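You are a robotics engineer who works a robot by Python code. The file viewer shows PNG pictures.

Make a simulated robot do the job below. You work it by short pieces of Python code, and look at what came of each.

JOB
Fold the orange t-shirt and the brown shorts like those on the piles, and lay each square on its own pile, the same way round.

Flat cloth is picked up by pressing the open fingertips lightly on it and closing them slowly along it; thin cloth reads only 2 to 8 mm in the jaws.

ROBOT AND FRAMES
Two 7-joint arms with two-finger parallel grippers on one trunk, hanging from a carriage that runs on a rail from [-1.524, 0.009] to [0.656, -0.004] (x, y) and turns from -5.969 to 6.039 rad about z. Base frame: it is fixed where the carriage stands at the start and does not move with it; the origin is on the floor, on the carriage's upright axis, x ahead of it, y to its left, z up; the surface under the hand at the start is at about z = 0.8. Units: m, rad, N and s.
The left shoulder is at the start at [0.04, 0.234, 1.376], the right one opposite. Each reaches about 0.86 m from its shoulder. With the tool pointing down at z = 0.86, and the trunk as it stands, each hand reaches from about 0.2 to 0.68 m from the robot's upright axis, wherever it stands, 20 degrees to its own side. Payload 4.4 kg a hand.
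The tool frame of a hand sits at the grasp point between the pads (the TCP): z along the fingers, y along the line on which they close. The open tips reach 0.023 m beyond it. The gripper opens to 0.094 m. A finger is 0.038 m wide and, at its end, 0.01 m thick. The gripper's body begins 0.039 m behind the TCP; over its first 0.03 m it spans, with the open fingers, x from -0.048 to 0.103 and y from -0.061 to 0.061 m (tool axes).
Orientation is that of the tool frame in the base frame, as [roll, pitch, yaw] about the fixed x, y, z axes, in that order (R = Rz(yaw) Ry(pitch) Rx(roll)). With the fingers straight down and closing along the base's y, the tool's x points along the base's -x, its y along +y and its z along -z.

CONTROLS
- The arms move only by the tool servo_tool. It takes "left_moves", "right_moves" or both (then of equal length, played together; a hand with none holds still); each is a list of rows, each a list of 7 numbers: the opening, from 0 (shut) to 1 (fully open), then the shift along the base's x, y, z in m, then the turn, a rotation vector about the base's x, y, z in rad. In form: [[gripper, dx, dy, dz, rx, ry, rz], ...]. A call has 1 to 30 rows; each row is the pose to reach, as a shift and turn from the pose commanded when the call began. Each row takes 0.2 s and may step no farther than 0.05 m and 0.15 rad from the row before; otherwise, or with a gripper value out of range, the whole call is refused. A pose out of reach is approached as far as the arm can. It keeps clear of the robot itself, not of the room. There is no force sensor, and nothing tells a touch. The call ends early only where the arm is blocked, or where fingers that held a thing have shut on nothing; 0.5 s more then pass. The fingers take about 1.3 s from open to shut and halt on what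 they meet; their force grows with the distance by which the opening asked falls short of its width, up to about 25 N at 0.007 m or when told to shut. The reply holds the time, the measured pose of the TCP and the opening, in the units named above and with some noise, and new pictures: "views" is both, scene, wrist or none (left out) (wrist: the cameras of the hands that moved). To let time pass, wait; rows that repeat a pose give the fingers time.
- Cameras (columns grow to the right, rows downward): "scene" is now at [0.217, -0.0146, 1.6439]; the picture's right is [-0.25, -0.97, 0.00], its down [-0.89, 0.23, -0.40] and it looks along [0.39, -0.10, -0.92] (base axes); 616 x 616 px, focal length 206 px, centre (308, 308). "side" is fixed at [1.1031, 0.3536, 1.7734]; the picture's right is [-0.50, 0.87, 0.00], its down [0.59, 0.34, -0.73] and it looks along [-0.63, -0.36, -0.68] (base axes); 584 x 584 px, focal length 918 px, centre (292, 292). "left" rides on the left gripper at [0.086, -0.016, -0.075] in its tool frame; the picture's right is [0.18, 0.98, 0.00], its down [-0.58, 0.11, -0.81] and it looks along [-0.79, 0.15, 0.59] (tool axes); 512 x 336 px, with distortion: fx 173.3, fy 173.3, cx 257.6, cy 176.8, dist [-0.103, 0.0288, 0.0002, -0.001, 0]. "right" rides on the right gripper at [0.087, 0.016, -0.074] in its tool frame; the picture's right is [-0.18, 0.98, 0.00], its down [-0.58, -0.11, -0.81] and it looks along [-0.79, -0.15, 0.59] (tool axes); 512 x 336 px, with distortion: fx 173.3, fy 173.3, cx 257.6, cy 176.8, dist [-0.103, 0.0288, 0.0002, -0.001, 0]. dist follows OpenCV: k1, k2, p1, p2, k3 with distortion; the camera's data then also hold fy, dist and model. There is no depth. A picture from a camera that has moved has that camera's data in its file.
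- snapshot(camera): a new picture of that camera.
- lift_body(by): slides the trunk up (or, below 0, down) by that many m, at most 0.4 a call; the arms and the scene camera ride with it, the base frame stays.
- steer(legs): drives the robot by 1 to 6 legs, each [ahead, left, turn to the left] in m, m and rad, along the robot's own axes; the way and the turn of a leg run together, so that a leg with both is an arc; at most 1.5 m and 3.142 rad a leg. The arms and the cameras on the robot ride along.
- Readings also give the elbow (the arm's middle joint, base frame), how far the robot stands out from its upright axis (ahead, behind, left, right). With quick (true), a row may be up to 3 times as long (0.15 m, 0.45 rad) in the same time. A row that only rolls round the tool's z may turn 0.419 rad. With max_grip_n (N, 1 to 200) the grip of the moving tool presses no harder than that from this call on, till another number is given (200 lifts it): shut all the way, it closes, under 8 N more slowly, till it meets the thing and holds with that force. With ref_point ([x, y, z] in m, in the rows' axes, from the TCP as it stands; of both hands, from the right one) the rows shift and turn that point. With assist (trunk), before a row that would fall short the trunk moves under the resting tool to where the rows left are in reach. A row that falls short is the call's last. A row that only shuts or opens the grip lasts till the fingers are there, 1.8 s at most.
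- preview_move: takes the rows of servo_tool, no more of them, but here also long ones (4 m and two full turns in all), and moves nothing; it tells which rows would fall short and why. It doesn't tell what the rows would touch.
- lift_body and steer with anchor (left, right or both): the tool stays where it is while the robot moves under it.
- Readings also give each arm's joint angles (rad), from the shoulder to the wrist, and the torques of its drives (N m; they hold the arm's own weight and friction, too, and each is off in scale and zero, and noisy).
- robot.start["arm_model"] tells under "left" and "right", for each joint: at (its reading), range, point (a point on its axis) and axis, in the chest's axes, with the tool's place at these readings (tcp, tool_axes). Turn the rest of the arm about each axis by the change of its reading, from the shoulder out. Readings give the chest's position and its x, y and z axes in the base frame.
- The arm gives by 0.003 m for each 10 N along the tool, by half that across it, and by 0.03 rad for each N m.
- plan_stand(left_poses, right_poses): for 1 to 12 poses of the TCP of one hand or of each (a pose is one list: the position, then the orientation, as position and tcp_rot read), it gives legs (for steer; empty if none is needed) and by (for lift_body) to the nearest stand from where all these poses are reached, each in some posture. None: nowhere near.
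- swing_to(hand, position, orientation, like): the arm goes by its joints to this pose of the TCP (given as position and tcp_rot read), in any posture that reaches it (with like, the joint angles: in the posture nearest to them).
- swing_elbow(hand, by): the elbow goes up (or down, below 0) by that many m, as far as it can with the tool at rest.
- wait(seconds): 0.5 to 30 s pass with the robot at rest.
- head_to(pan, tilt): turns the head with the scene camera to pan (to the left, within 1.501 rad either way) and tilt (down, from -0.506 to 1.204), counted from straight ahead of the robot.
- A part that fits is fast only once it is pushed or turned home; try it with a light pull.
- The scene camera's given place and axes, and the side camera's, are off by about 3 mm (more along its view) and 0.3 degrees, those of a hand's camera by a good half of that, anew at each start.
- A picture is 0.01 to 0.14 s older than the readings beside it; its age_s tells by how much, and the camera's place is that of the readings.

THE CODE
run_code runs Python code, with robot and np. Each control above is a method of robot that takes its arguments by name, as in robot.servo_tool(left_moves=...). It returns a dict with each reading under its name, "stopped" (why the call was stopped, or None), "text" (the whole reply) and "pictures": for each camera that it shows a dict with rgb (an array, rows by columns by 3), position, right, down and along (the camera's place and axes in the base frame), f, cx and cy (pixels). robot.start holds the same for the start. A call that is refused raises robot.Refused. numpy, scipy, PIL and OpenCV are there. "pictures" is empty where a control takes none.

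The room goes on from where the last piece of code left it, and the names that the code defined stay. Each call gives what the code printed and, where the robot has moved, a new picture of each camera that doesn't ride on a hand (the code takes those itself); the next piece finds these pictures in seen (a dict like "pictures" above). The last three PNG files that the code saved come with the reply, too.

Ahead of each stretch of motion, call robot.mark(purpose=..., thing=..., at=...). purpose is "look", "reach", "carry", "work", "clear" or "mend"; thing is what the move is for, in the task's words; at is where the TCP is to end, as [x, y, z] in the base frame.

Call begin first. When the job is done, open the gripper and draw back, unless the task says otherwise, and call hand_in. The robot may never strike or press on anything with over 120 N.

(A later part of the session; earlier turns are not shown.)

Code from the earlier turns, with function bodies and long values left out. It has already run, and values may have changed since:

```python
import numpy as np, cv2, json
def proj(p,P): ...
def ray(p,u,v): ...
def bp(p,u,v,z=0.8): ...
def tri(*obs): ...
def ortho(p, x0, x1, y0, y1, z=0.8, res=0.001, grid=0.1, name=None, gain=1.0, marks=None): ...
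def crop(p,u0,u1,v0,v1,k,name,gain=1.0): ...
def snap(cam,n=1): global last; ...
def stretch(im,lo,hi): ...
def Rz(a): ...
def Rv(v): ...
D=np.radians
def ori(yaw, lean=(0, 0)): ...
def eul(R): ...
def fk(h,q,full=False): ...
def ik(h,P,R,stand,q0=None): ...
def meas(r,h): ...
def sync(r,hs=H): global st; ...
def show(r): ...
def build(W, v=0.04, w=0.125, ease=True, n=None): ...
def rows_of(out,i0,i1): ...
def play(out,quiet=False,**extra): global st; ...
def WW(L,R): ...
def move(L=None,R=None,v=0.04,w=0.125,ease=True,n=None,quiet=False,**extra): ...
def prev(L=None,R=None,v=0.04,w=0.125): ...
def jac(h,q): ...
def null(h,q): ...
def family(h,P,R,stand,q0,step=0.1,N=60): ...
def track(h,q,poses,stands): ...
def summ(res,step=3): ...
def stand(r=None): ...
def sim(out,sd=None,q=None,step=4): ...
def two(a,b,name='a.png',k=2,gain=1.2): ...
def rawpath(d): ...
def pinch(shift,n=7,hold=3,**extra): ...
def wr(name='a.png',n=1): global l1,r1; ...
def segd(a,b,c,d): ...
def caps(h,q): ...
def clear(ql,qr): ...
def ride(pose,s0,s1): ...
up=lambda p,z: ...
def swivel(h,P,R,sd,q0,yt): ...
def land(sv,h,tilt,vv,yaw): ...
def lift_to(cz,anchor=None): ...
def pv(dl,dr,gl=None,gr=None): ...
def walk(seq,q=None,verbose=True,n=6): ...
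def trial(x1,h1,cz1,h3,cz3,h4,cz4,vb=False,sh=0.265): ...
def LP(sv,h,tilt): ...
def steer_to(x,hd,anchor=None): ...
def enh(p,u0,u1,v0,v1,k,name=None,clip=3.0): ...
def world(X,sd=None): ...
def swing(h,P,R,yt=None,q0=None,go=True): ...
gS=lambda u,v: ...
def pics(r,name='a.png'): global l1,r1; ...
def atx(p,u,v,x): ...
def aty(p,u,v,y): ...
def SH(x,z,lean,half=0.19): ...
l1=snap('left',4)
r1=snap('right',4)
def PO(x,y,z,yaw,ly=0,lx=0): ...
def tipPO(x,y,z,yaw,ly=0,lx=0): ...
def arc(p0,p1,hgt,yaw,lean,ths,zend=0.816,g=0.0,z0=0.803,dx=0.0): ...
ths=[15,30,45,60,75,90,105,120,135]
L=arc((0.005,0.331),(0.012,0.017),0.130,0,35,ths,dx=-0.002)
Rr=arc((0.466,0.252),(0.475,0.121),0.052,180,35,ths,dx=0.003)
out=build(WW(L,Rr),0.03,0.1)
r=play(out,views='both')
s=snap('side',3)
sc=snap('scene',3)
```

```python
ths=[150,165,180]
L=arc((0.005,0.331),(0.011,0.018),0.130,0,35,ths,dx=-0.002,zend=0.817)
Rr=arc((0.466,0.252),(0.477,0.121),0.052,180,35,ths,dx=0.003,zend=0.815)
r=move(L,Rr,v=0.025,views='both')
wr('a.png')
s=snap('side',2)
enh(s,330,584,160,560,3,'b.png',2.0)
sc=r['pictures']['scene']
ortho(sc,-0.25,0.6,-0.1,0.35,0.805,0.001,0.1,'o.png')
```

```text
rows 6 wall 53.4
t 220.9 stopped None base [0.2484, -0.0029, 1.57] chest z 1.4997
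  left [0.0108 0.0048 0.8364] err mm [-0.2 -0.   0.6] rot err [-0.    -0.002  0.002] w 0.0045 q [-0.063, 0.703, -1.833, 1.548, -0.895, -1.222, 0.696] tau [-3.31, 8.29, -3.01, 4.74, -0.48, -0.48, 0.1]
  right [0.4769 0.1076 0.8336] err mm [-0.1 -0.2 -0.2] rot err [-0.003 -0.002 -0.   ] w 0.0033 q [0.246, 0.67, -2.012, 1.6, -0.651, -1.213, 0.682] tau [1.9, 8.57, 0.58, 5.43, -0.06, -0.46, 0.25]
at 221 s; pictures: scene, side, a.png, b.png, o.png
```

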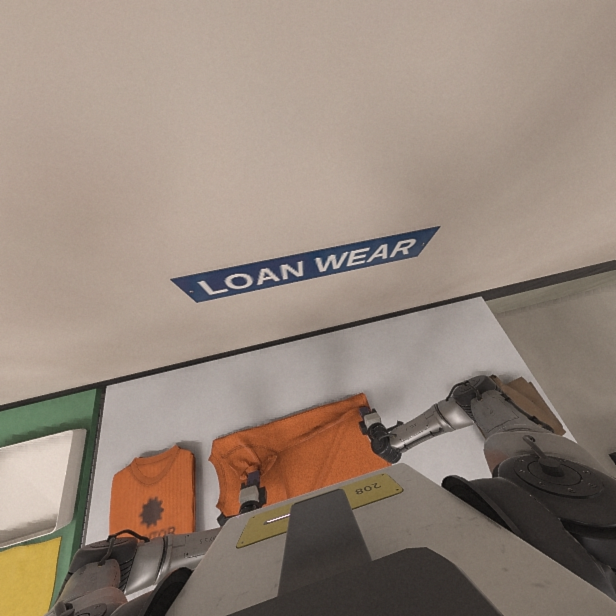

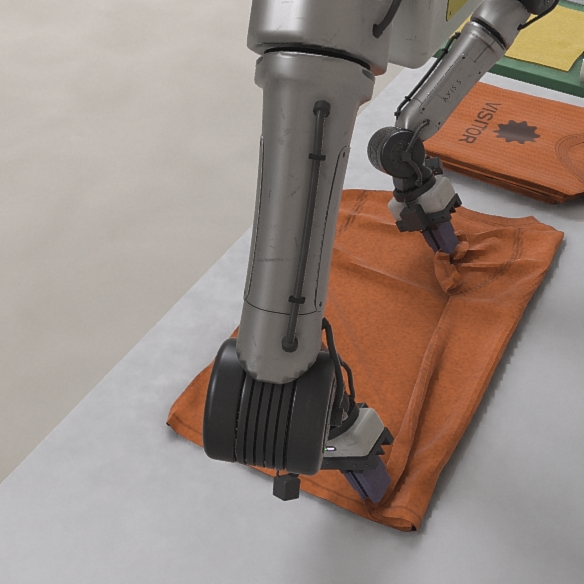

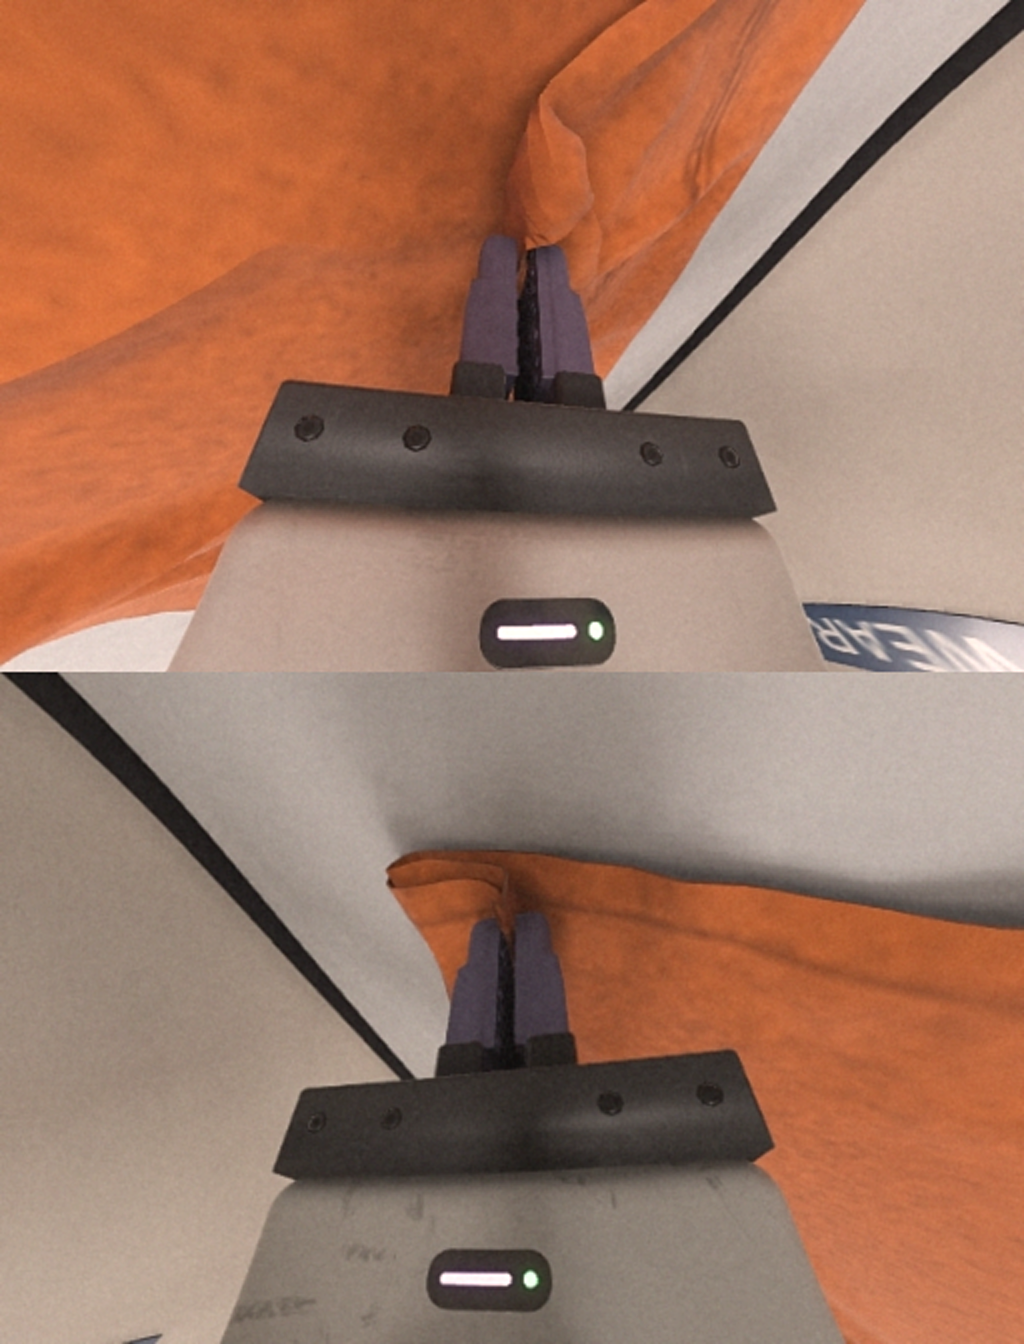

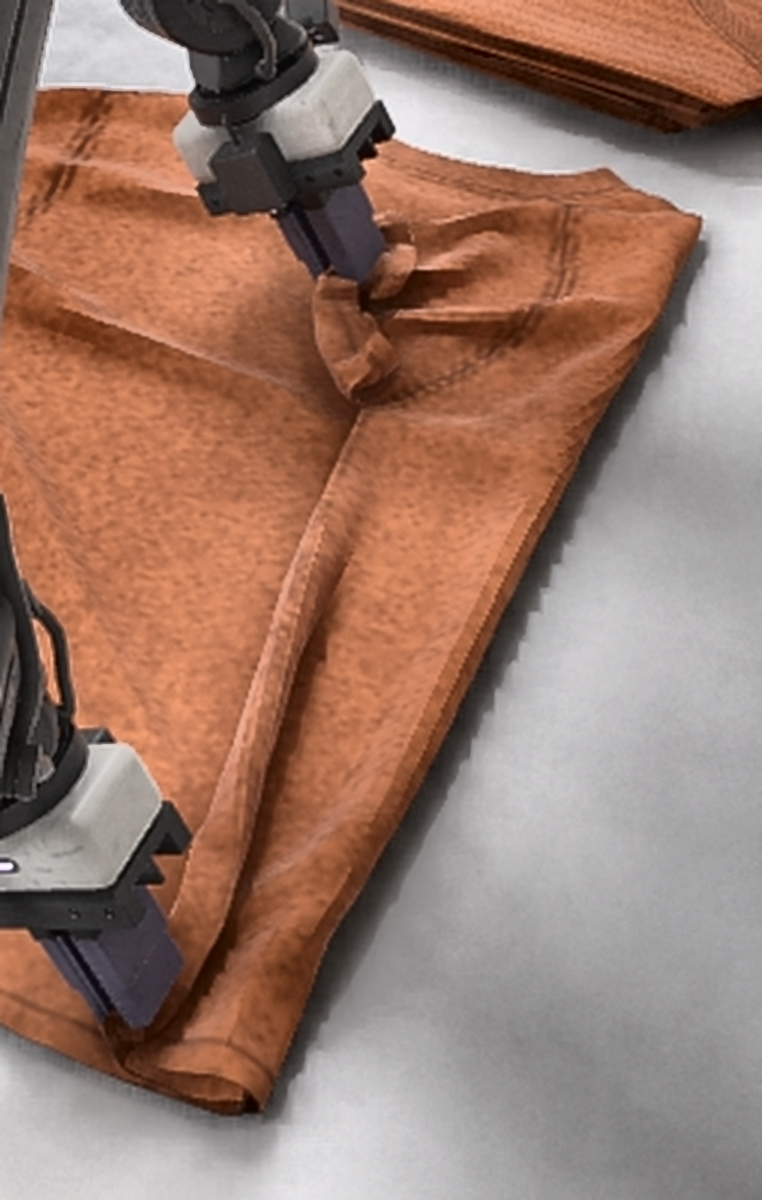

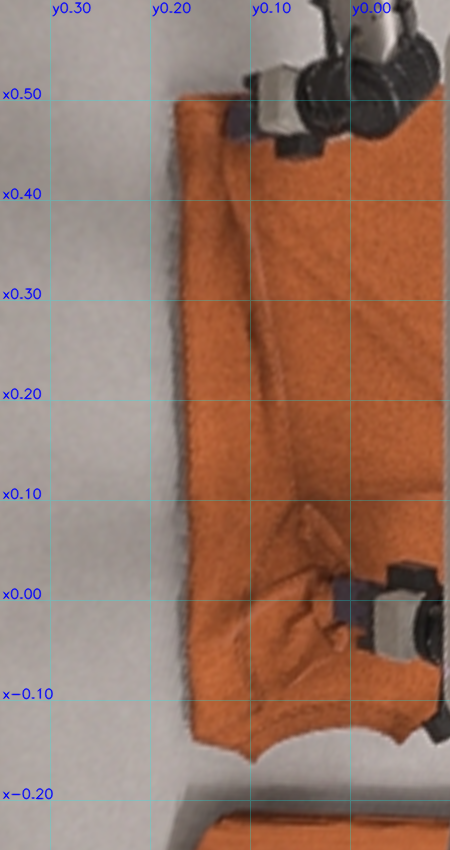

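```python
print(type(out), out.keys() if isinstance(out,dict) else len(out))
print(type(out['left']), len(out['left']), out['left'][0])
import dis
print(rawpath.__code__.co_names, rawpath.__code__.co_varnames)
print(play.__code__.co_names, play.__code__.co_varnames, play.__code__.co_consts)
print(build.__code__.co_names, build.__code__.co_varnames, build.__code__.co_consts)
```

```text
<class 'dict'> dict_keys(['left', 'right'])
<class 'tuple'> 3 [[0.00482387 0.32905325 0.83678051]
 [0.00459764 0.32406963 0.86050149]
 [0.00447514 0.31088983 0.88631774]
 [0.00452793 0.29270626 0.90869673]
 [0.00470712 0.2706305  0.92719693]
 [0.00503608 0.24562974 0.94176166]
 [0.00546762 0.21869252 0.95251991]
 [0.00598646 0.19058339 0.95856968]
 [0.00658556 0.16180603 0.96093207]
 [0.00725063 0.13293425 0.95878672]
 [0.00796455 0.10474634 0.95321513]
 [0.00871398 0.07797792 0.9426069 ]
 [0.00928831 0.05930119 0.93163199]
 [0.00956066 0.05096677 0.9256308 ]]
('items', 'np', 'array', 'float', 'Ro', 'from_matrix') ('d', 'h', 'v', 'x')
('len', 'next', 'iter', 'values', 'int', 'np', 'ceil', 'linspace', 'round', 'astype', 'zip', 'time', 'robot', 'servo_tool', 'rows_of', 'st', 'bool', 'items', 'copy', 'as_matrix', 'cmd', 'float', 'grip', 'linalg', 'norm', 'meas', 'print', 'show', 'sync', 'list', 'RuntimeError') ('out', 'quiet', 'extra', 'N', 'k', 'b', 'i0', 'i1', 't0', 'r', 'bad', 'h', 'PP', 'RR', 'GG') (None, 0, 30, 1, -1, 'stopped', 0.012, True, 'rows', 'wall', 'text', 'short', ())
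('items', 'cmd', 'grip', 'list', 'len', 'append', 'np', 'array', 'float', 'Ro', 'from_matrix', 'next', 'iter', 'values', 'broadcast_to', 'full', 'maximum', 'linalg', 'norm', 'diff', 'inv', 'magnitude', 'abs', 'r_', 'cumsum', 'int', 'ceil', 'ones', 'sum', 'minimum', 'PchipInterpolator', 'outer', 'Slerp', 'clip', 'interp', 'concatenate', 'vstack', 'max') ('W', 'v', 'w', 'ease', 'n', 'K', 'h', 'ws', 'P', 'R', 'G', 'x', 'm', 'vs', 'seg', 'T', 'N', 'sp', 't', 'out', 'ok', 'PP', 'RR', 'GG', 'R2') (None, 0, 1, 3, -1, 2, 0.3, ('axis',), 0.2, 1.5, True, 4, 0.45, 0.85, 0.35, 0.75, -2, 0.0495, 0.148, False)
at 221 s; pictures: none, as the robot has not moved
```

```python
def fingerPO(x,y,z,yaw,ly,w,side):
    # pose so that the inner tip edge of the finger on 'side' (+1: +y finger) is at x,y,z
    R=ori(yaw,(0,ly)); c=np.array([0,np.cos(D(ly)),np.sin(D(ly))])
    return (np.array([x,y,z])-0.023*R[:,2]-side*w/2*c,R,w/0.094)
def lead(rows,k=1):
    g=[r[2] for r in rows]; g=g[k:]+[g[-1]]*k
    return [(r[0],r[1],gg) for r,gg in zip(rows,g)]
def release(x,y0,z0,yaw,W,yend,s=1,zs=0.811,x1=None,l0=35):
    # s=+1: crease lies toward +y
    x1=x if x1 is None else x1
    rows=[]
    for w,ly,dz in [(0.004,l0,0),(0.016,l0,0.001),(0.03,l0-3,0.002),(min(W,0.044),l0-9,0.003),(W,l0-16,0.003),(W,l0-24,0.003)]:
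        rows.append(fingerPO(x,y0-s*0.002,z0+dz,yaw,s*ly,w,-s))
    yU=y0+s*(W-0.003)
    rows.append(fingerPO(x,yU,zs+0.012,yaw,s*3,W,s))
    rows.append(fingerPO(x,yU,zs+0.003,yaw,-s*4,W,s))
    n=7
    for i in range(n):
        f=(i+0.3)/(n-0.7)
        rows.append(fingerPO(x+(x1-x)*f,yU+(yend-yU)*f,zs,yaw,-s*10,W,s))
    rows.append(fingerPO(x1,yend-s*0.012,zs+0.015,yaw,-s*8,W,s))
    rows.append(fingerPO(x1,yend-s*0.025,zs+0.045,yaw,-s*4,W,s))
    rows.append(fingerPO(x1,yend-s*0.035,zs+0.075,yaw,0,W,s))
    return lead(rows)
L=release(0.011,0.018,0.817,0,0.062,-0.045,x1=0.018,zs=0.812)
Rr=release(0.477,0.121,0.815,180,0.045,0.070,x1=0.468,zs=0.811)
for a,b in zip(L,Rr): print(np.round(a[0],3),round(a[2],2),np.round(b[0],3),round(b[2],2))
out=rawpath({'left':L,'right':Rr})
q=sim(out,step=6)
```

```text
[0.011 0.004 0.837] 0.17 [0.477 0.107 0.835] 0.17
[0.011 0.009 0.841] 0.32 [0.477 0.112 0.839] 0.32
[0.011 0.017 0.846] 0.47 [0.477 0.12  0.844] 0.47
[0.011 0.026 0.85 ] 0.66 [0.477 0.129 0.848] 0.48
[0.011 0.038 0.852] 0.66 [0.477 0.133 0.847] 0.48
[0.011 0.042 0.848] 0.66 [0.477 0.137 0.845] 0.48
[0.011 0.045 0.845] 0.66 [0.477 0.139 0.845] 0.48
[0.011 0.048 0.84 ] 0.66 [0.477 0.142 0.839] 0.48
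[0.011 0.045 0.84 ] 0.66 [0.477 0.14  0.838] 0.48
[0.012 0.025 0.84 ] 0.66 [0.475 0.126 0.838] 0.48
[0.014 0.006 0.84 ] 0.66 [0.474 0.111 0.838] 0.48
[ 0.015 -0.013  0.84 ] 0.66 [0.472 0.096 0.838] 0.48
[ 0.016 -0.033  0.84 ] 0.66 [0.471 0.081 0.838] 0.48
[ 0.017 -0.052  0.84 ] 0.66 [0.469 0.067 0.838] 0.48
[ 0.018 -0.072  0.84 ] 0.66 [0.468 0.052 0.838] 0.48
[ 0.018 -0.084  0.854] 0.66 [0.468 0.039 0.852] 0.48
[ 0.018 -0.099  0.882] 0.66 [0.468 0.024 0.881] 0.48
[ 0.018 -0.111  0.91 ] 0.66 [0.468 0.013 0.909] 0.48
left N 18 max err 0.0002 max elbow y 0.115 min elbow z 1.195 
   qmin [-0.08  0.7  -1.92  1.55 -0.9  -1.23  0.05] 
   qmax [ 0.3   0.83 -1.82  1.92  0.3  -0.9   0.7 ]
    0 [-0.07  0.7  -1.83  1.55 -0.9  -1.23  0.7 ] err 0.0 elbow [-0.204  0.011  1.195]
    6 [ 0.19  0.8  -1.84  1.77 -0.07 -0.97  0.23] err 0.0 elbow [-0.233  0.085  1.22 ]
    12 [ 0.15  0.76 -1.9   1.73  0.1  -0.93  0.18] err 0.0 elbow [-0.223  0.073  1.21 ]
    17 [-0.08  0.83 -1.92  1.92 -0.36 -1.16  0.39] err 0.0 elbow [-0.243  0.009  1.228]
right N 18 max err 0.0002 max elbow y 0.209 min elbow z 1.196 
   qmin [ 0.24  0.67 -2.13  1.6  -0.66 -1.22  0.07] 
   qmax [ 0.63  0.79 -2.01  2.01  0.55 -0.81  0.68]
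    0 [ 0.24  0.67 -2.01  1.6  -0.66 -1.22  0.68] err 0.0 elbow [0.695 0.102 1.196]
    6 [ 0.52  0.72 -2.06  1.74  0.16 -0.91  0.27] err 0.0 elbow [0.709 0.177 1.233]
    12 [ 0.52  0.68 -2.13  1.71  0.39 -0.86  0.18] err 0.0 elbow [0.696 0.179 1.223]
    17 [ 0.36  0.79 -2.12  2.01 -0.05 -1.16  0.4 ] err 0.0 elbow [0.731 0.124 1.23 ]
at 221 s; pictures: none, as the robot has not moved
```

```python
robot.mark(purpose='clear',thing='orange t-shirt: let go of the folded strip and sweep its edge flat',at=[0.018,-0.111,0.91])
r=play(out,views='both')
wr('a.png')
s=snap('side',2)
enh(s,300,584,160,560,3,'b.png',2.0)
sc=r['pictures']['scene']
ortho(sc,-0.25,0.6,-0.1,0.35,0.805,0.001,0.1,'o.png')
```

```text
rows 18 wall 107.3
t 225.6 stopped None base [0.2484, -0.0029, 1.57] chest z 1.4994
  left [ 0.018  -0.1103  0.9105] err mm [0.  0.7 0.5] rot err [-0.001 -0.     0.   ] w 0.0617 q [-0.056, 0.836, -1.936, 1.93, -0.351, -1.164, 0.398] tau [-4.35, 8.66, -3.36, 5.17, 0.0, 0.02, 0.02]
  right [0.4679 0.0115 0.909 ] err mm [-0.1 -1.   0. ] rot err [0.    0.002 0.004] w 0.045 q [0.365, 0.789, -2.124, 2.012, -0.049, -1.157, 0.398] tau [1.96, 8.63, 0.16, 6.61, 0.19, -0.14, 0.36]
at 226 s; pictures: scene, side, a.png, b.png, o.png
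```

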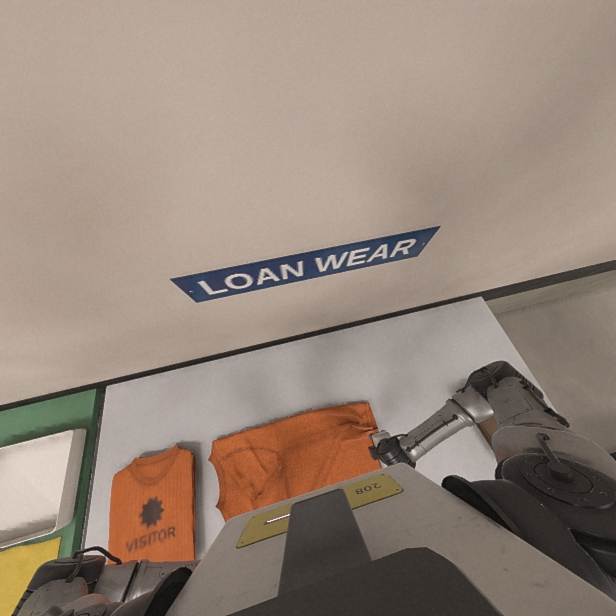

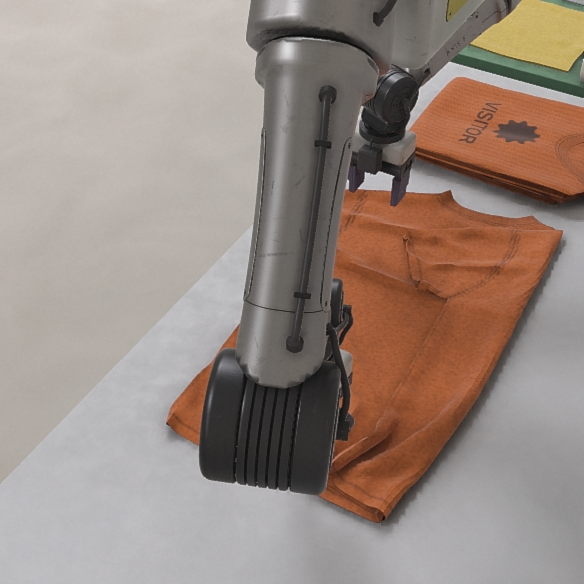

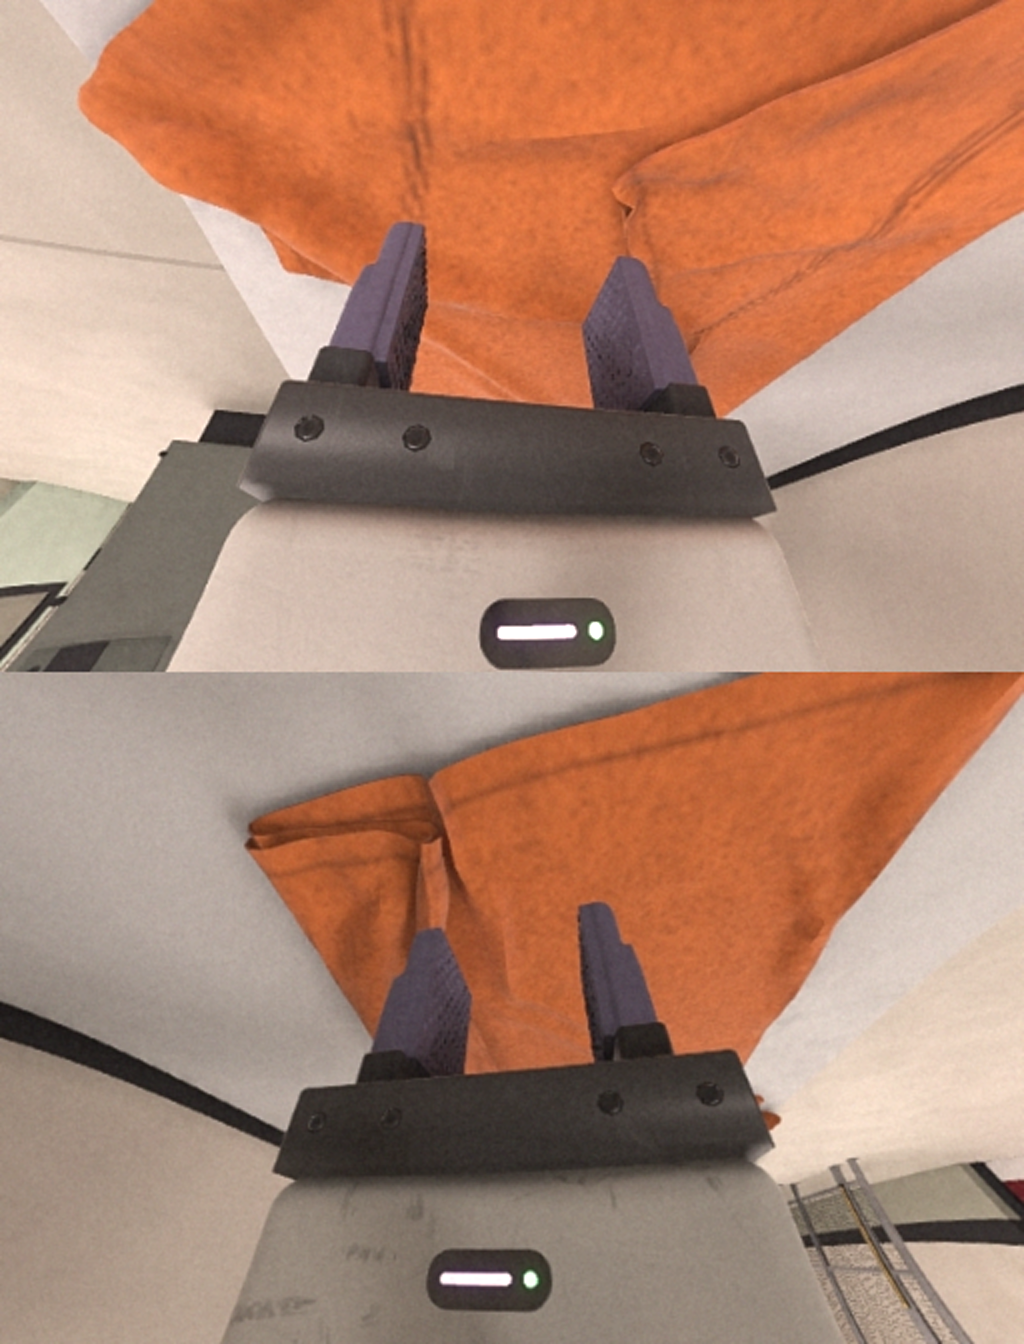

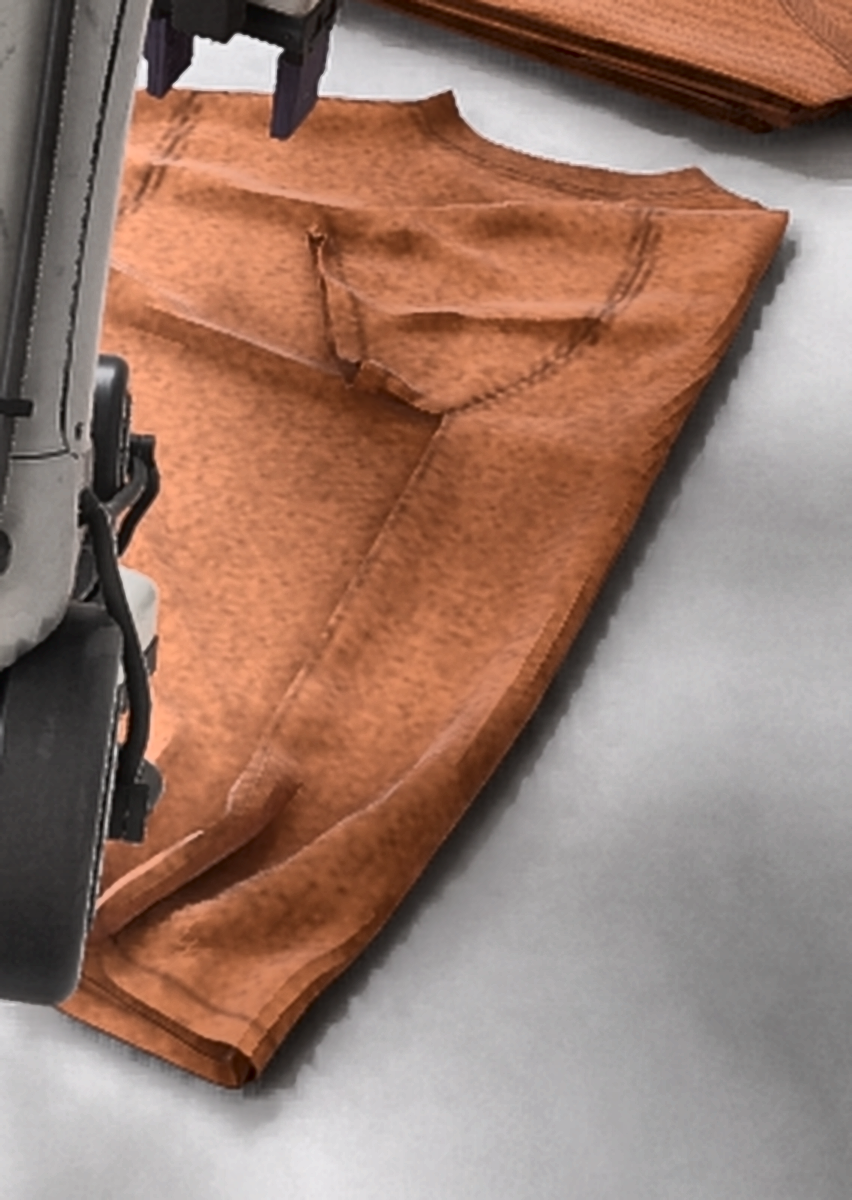

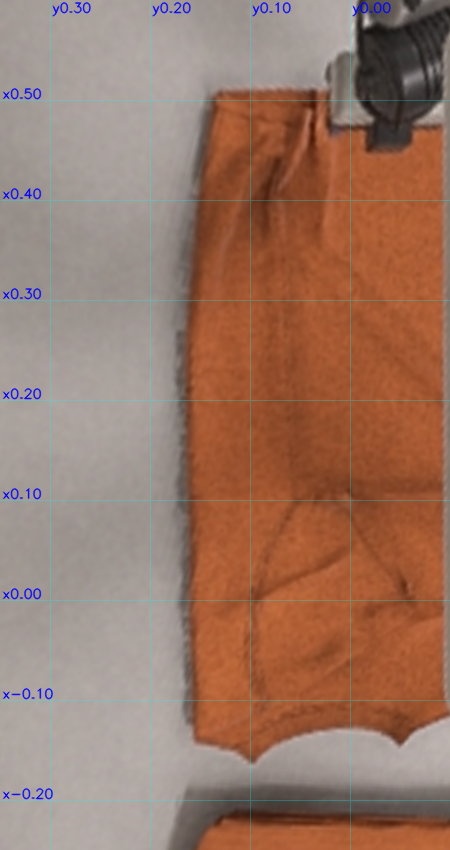

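```python
wr('a.png',3)
ortho(r1,0.33,0.56,-0.25,0.2,0.808,0.0004,0.05,'o.png',gain=1.0)
enh(r1,100,300,20,200,5,'b.png',2.0)
sc=snap('scene',4)
ortho(sc,0.3,0.56,-0.08,0.22,0.808,0.0004,0.05,'c.png',gain=1.2)
```

```text
at 226 s; pictures: o.png, b.png, c.png
```

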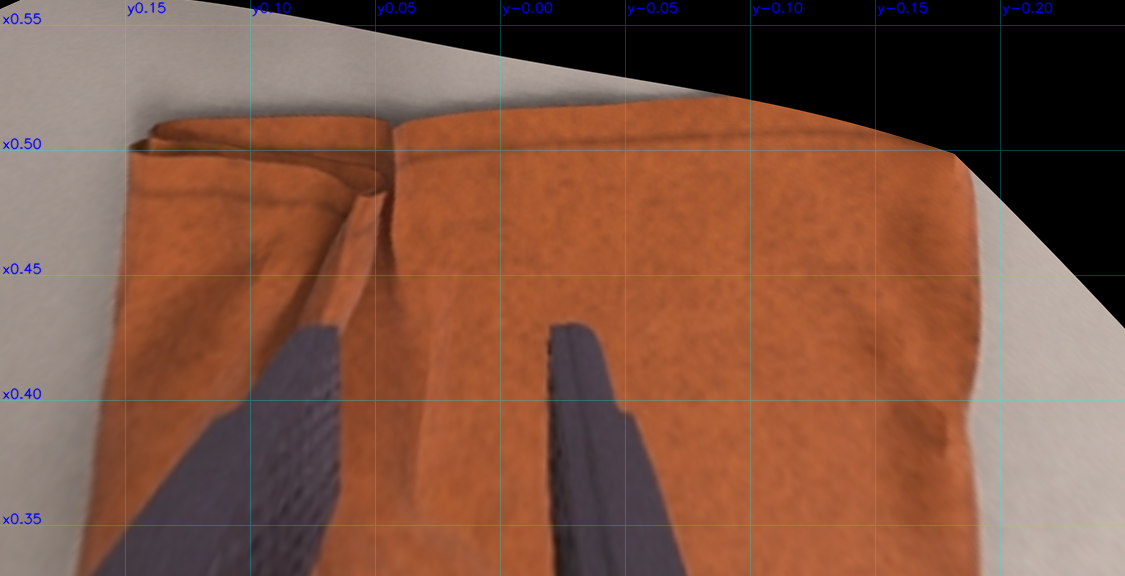

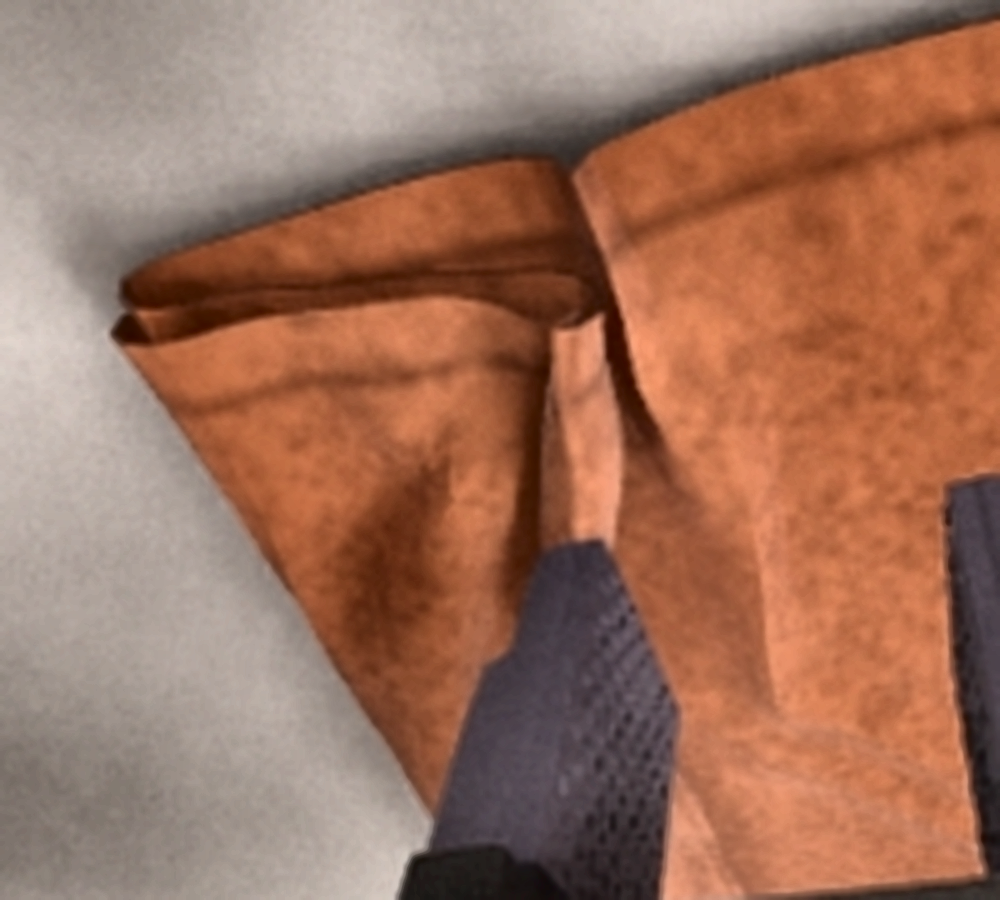

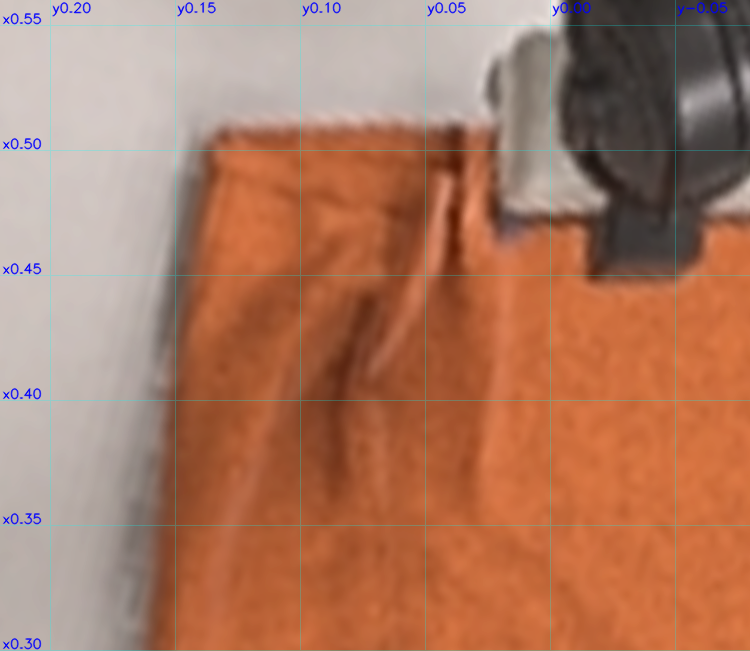

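```python
ortho(l1,-0.13,0.2,-0.36,0.05,0.805,0.0004,0.05,'o.png',gain=1.0)
enh(l1,20,260,10,190,4,'b.png',2.0)
```

```text
at 226 s; pictures: o.png, b.png
```

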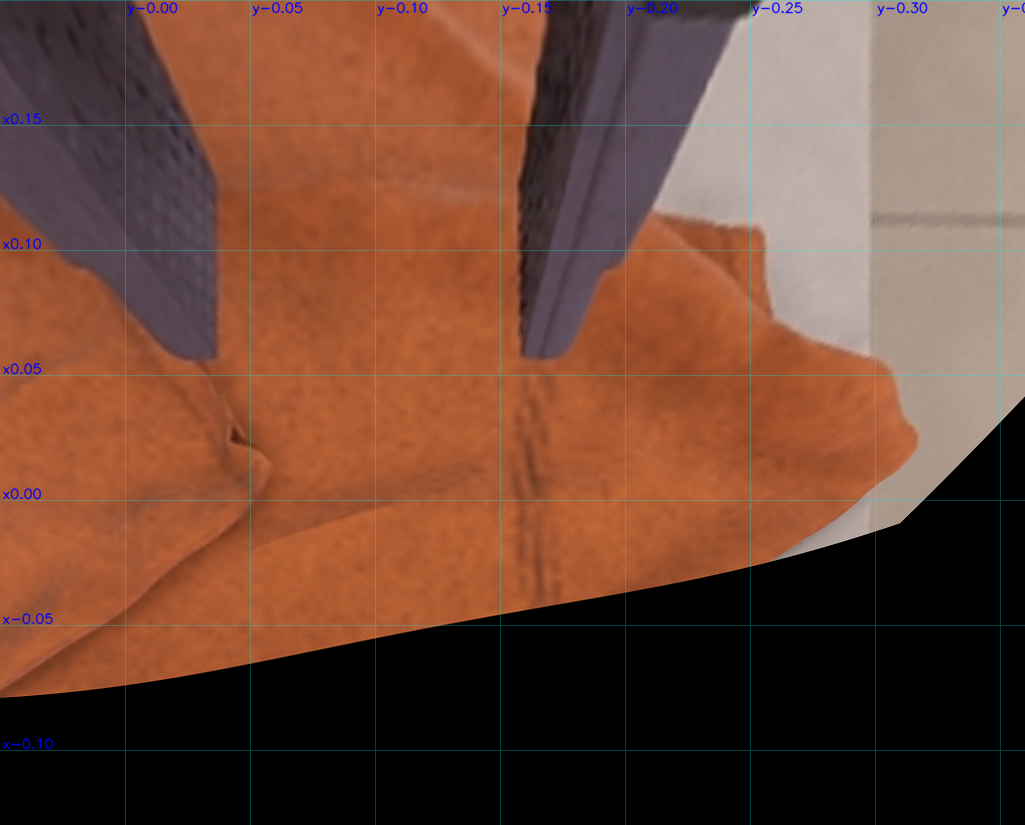

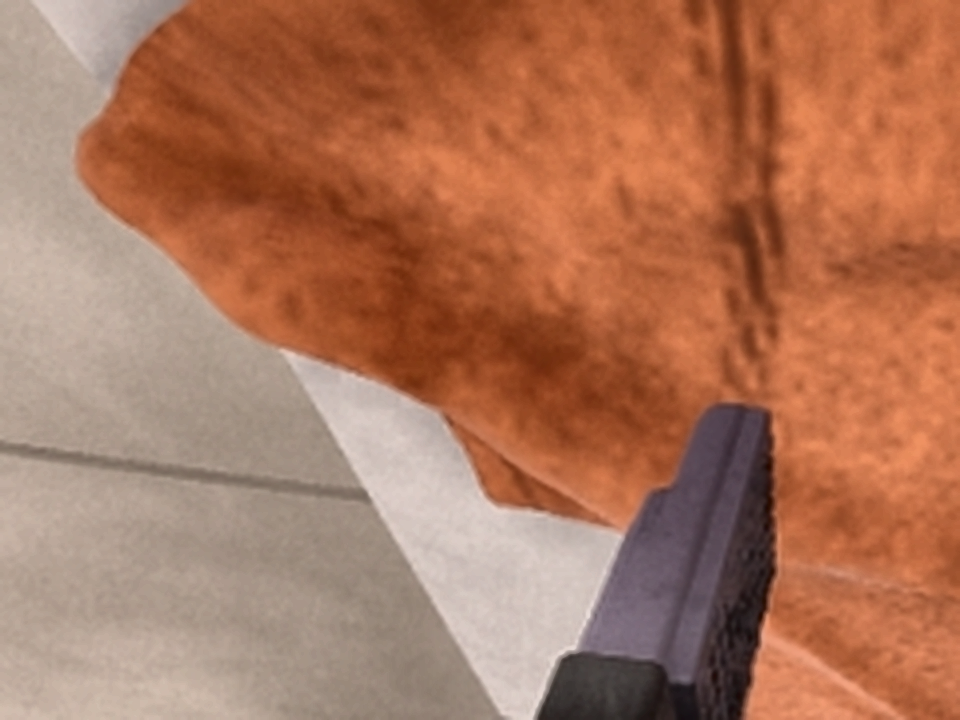

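```python
robot.mark(purpose='mend',thing='orange t-shirt: pull the dragged hem corner back out',at=[0.46,0.10,0.829])
a=fingerPO(0.46,0.104,0.842,180,-9,0.03,1); b=fingerPO(0.46,0.105,0.8045,180,-9,0.03,1)
La=[(np.array([0.026,-0.20,0.905]),ori(0),0.047/0.094),(np.array([0.030,-0.255,0.89]),ori(0),0.044/0.094)]
o1=build(WW(La,[a,b]),[0.035,0.02],0.12)
n1=len(o1['right'][0])
rows=[]
for i in range(1,8):
    f=i/7
    rows.append(fingerPO(0.46,0.105+0.036*f,0.8042,180,-9+5.5*f,0.03+0.052*f,1))
rows.append(rows[-1])
rows.append(fingerPO(0.46,0.141,0.815,180,-3.5,0.082,1))
rows.append(fingerPO(0.462,0.132,0.845,180,-2,0.082,1))
rows.append(fingerPO(0.466,0.11,0.875,180,0,0.082,1))
rows=lead(rows)
def rows_from(o,h):
    PP,RR,GG=o[h]
    return [(PP[i],RR[i].as_matrix(),GG[i]) for i in range(len(PP))]
Rrows=rows_from(o1,'right')+rows
Lrows=rows_from(o1,'left'); Lrows+= [Lrows[-1]]*len(rows)
out=rawpath({'left':Lrows,'right':Rrows})
q=sim(out,step=6)
for a in Rrows: print(np.round(a[0],4),round(a[2],2))
```

```text
left N 18 max err 0.0002 max elbow y 0.002 min elbow z 1.204 
   qmin [-0.31  0.66 -1.98  1.59 -0.59 -1.19  0.43] 
   qmax [-0.1   0.81 -1.94  1.9  -0.39 -1.17  0.64]
    0 [-0.1   0.81 -1.94  1.9  -0.39 -1.18  0.43] err 0.0 elbow [-0.238  0.002  1.224]
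    6 [-0.31  0.66 -1.98  1.59 -0.59 -1.17  0.64] err 0.0 elbow [-0.192 -0.068  1.204]
    12 [-0.31  0.66 -1.98  1.59 -0.59 -1.17  0.64] err 0.0 elbow [-0.192 -0.068  1.204]
    17 [-0.31  0.66 -1.98  1.59 -0.59 -1.17  0.64] err 0.0 elbow [-0.192 -0.068  1.204]
right N 18 max err 0.0002 max elbow y 0.184 min elbow z 1.215 
   qmin [ 0.41  0.65 -2.11  1.67  0.04 -1.12  0.17] 
   qmax [ 0.54  0.78 -2.08  1.99  0.4  -0.86  0.36]
    0 [ 0.41  0.78 -2.11  1.99  0.04 -1.12  0.36] err 0.0 elbow [0.727 0.139 1.232]
    6 [ 0.51  0.65 -2.1   1.67  0.4  -0.86  0.17] err 0.0 elbow [0.687 0.181 1.217]
    12 [ 0.49  0.66 -2.08  1.69  0.28 -0.89  0.23] err 0.0 elbow [0.69  0.174 1.216]
    17 [ 0.46  0.78 -2.09  1.97  0.09 -1.09  0.32] err 0.0 elbow [0.727 0.153 1.238]
[0.4659 0.033  0.9011] 0.45
[0.4625 0.0677 0.8868] 0.4
[0.4601 0.0913 0.8711] 0.34
[0.46   0.0932 0.8566] 0.32
[0.46   0.0936 0.8431] 0.32
[0.46   0.0938 0.8337] 0.32
[0.46   0.0938 0.8296] 0.32
[0.46   0.0949 0.8296] 0.48
[0.46   0.096  0.8299] 0.56
[0.46   0.0971 0.8301] 0.64
[0.46   0.0982 0.8301] 0.71
[0.46   0.0993 0.8301] 0.79
[0.46   0.1004 0.8299] 0.87
[0.46   0.1015 0.8297] 0.87
[0.46   0.1015 0.8297] 0.87
[0.46   0.1015 0.8405] 0.87
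[0.462  0.0918 0.8694] 0.87
[0.466 0.069 0.898] 0.87
at 226 s; pictures: none, as the robot has not moved
```

```python
r=play(out,views='both')
wr('a.png',2)
sc=r['pictures']['scene']
ortho(sc,-0.25,0.6,-0.1,0.35,0.805,0.001,0.1,'o.png')
ortho(r1,0.33,0.56,-0.25,0.22,0.808,0.0004,0.05,'b.png',gain=1.0)
```

```text
rows 18 wall 68.3
t 229.7 stopped None base [0.2484, -0.0029, 1.57] chest z 1.4996
  left [ 0.03   -0.2546  0.8904] err mm [0.  0.4 0.4] rot err [-0.001 -0.002  0.002] w 0.0447 q [-0.309, 0.661, -1.983, 1.597, -0.593, -1.162, 0.637] tau [-10.2, 6.7, -5.34, 5.17, -0.03, -0.06, 0.04]
  right [0.4667 0.0687 0.8981] err mm [ 0.7 -0.3  0.1] rot err [-0.004 -0.002 -0.   ] w 0.082 q [0.469, 0.778, -2.094, 1.97, 0.093, -1.091, 0.323] tau [4.09, 8.04, 1.39, 6.51, 0.35, 0.02, 0.31]
at 230 s; pictures: scene, side, a.png, o.png, b.png
```

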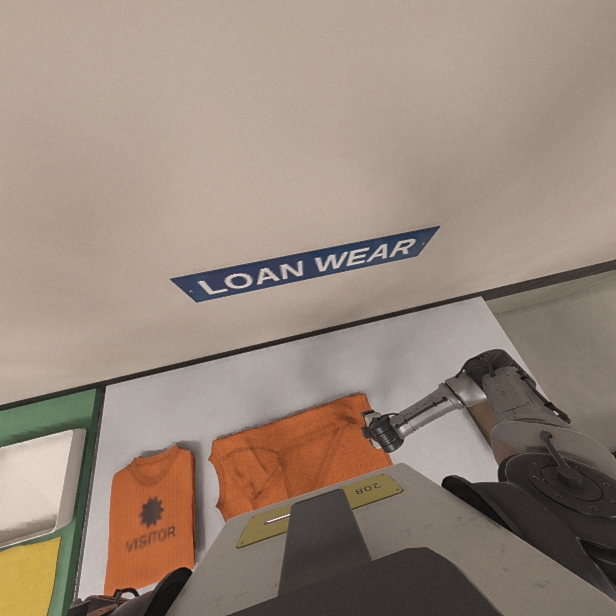

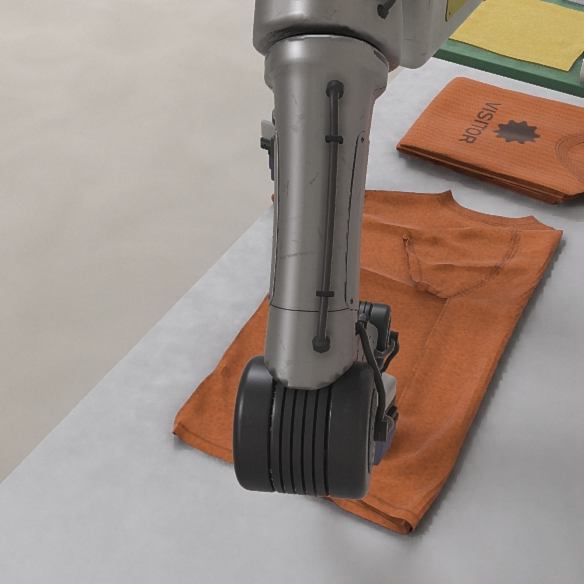

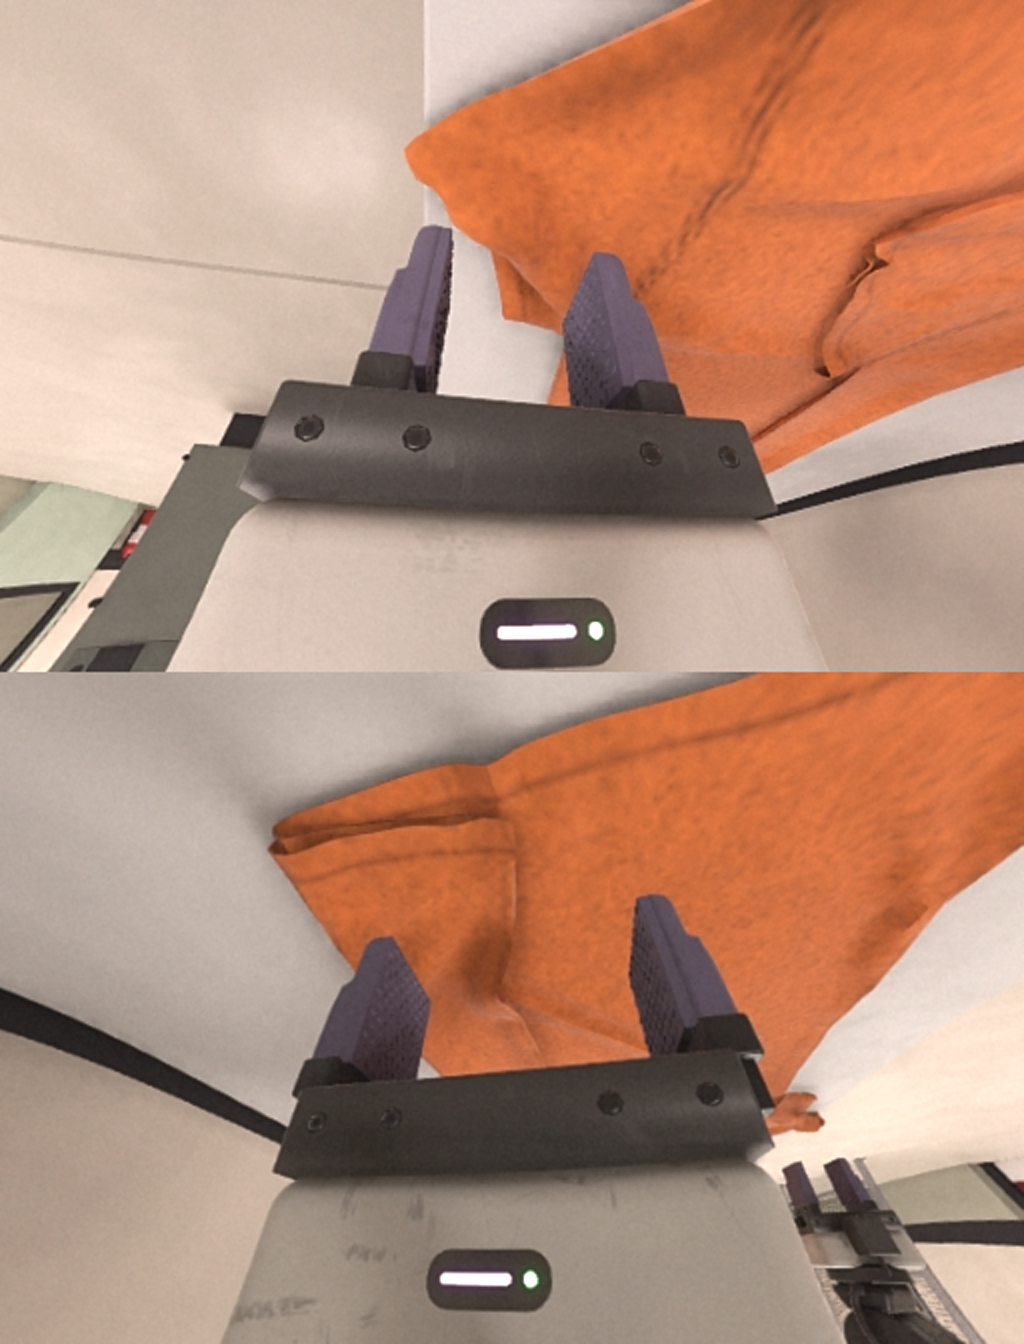

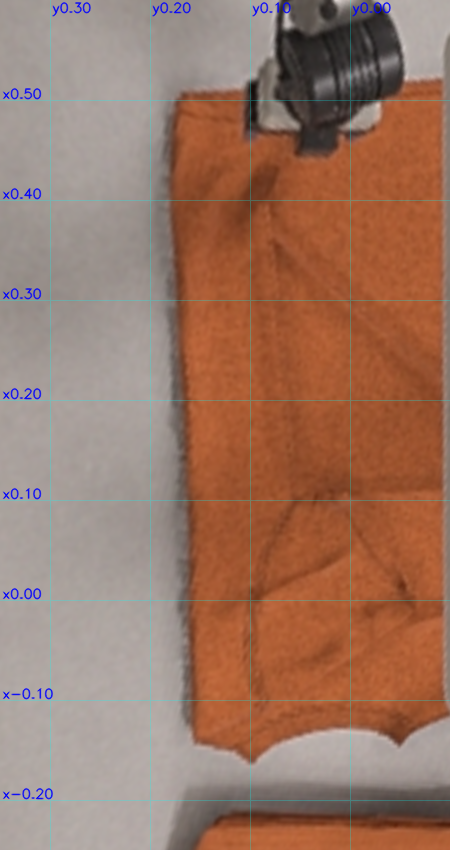

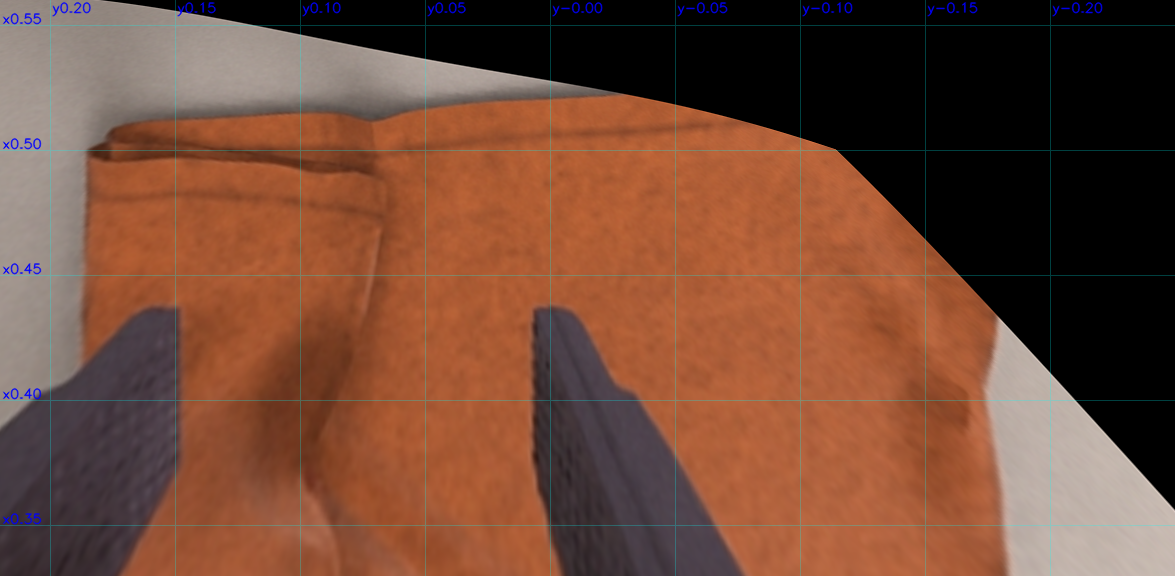

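```python
robot.mark(purpose='reach',thing='orange t-shirt: front-side sleeve and hem corner',at=[0.495,-0.158,0.823])
Rr=[(np.array([0.485,-0.05,0.90]),ori(180),0.05/0.094),(np.array([0.492,-0.152,0.875]),ori(180),0.036/0.094)]
out=build(WW(None,Rr),0.04,0.12)
q=sim(out,step=3)
r=play(out,views='wrist')
wr('a.png',3)
ortho(r1,0.33,0.56,-0.25,0.0,0.804,0.0003,0.05,'b.png',gain=1.0)
ortho(l1,-0.08,0.16,-0.34,-0.1,0.806,0.0003,0.05,'o.png',gain=1.0)
```

```text
right N 8 max err 0.0 max elbow y 0.145 min elbow z 1.2 
   qmin [ 0.03  0.72 -2.18  1.74 -0.4  -1.16  0.35] 
   qmax [ 0.44  0.8  -2.1   1.98  0.04 -1.1   0.65]
    0 [ 0.44  0.79 -2.1   1.98  0.04 -1.1   0.35] err 0.0 elbow [0.729 0.145 1.236]
    3 [ 0.25  0.8  -2.15  1.95 -0.2  -1.15  0.48] err 0.0 elbow [0.733 0.091 1.224]
    6 [ 0.05  0.73 -2.18  1.77 -0.38 -1.14  0.63] err 0.0 elbow [0.714 0.037 1.203]
    7 [ 0.03  0.72 -2.18  1.74 -0.4  -1.14  0.65] err 0.0 elbow [0.709 0.03  1.2  ]
rows 8 wall 4.1
t 231.7 stopped None base [0.2484, -0.0029, 1.57] chest z 1.4997
  left [ 0.03   -0.2548  0.8905] err mm [0.  0.2 0.5] rot err [-0.002 -0.002  0.002] w 0.0447 q [-0.309, 0.661, -1.983, 1.595, -0.592, -1.161, 0.637] tau [-10.2, 6.54, -5.34, 4.81, -0.08, 0.03, 0.06]
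  right [ 0.492  -0.1534  0.875 ] err mm [ 0.  -1.4  0. ] rot err [-0.002  0.     0.   ] w 0.0372 q [0.028, 0.714, -2.178, 1.738, -0.396, -1.14, 0.654] tau [-4.17, 9.42, -2.72, 6.4, 0.35, 0.06, 0.26]
at 232 s; pictures: scene, side, a.png, b.png, o.png
```

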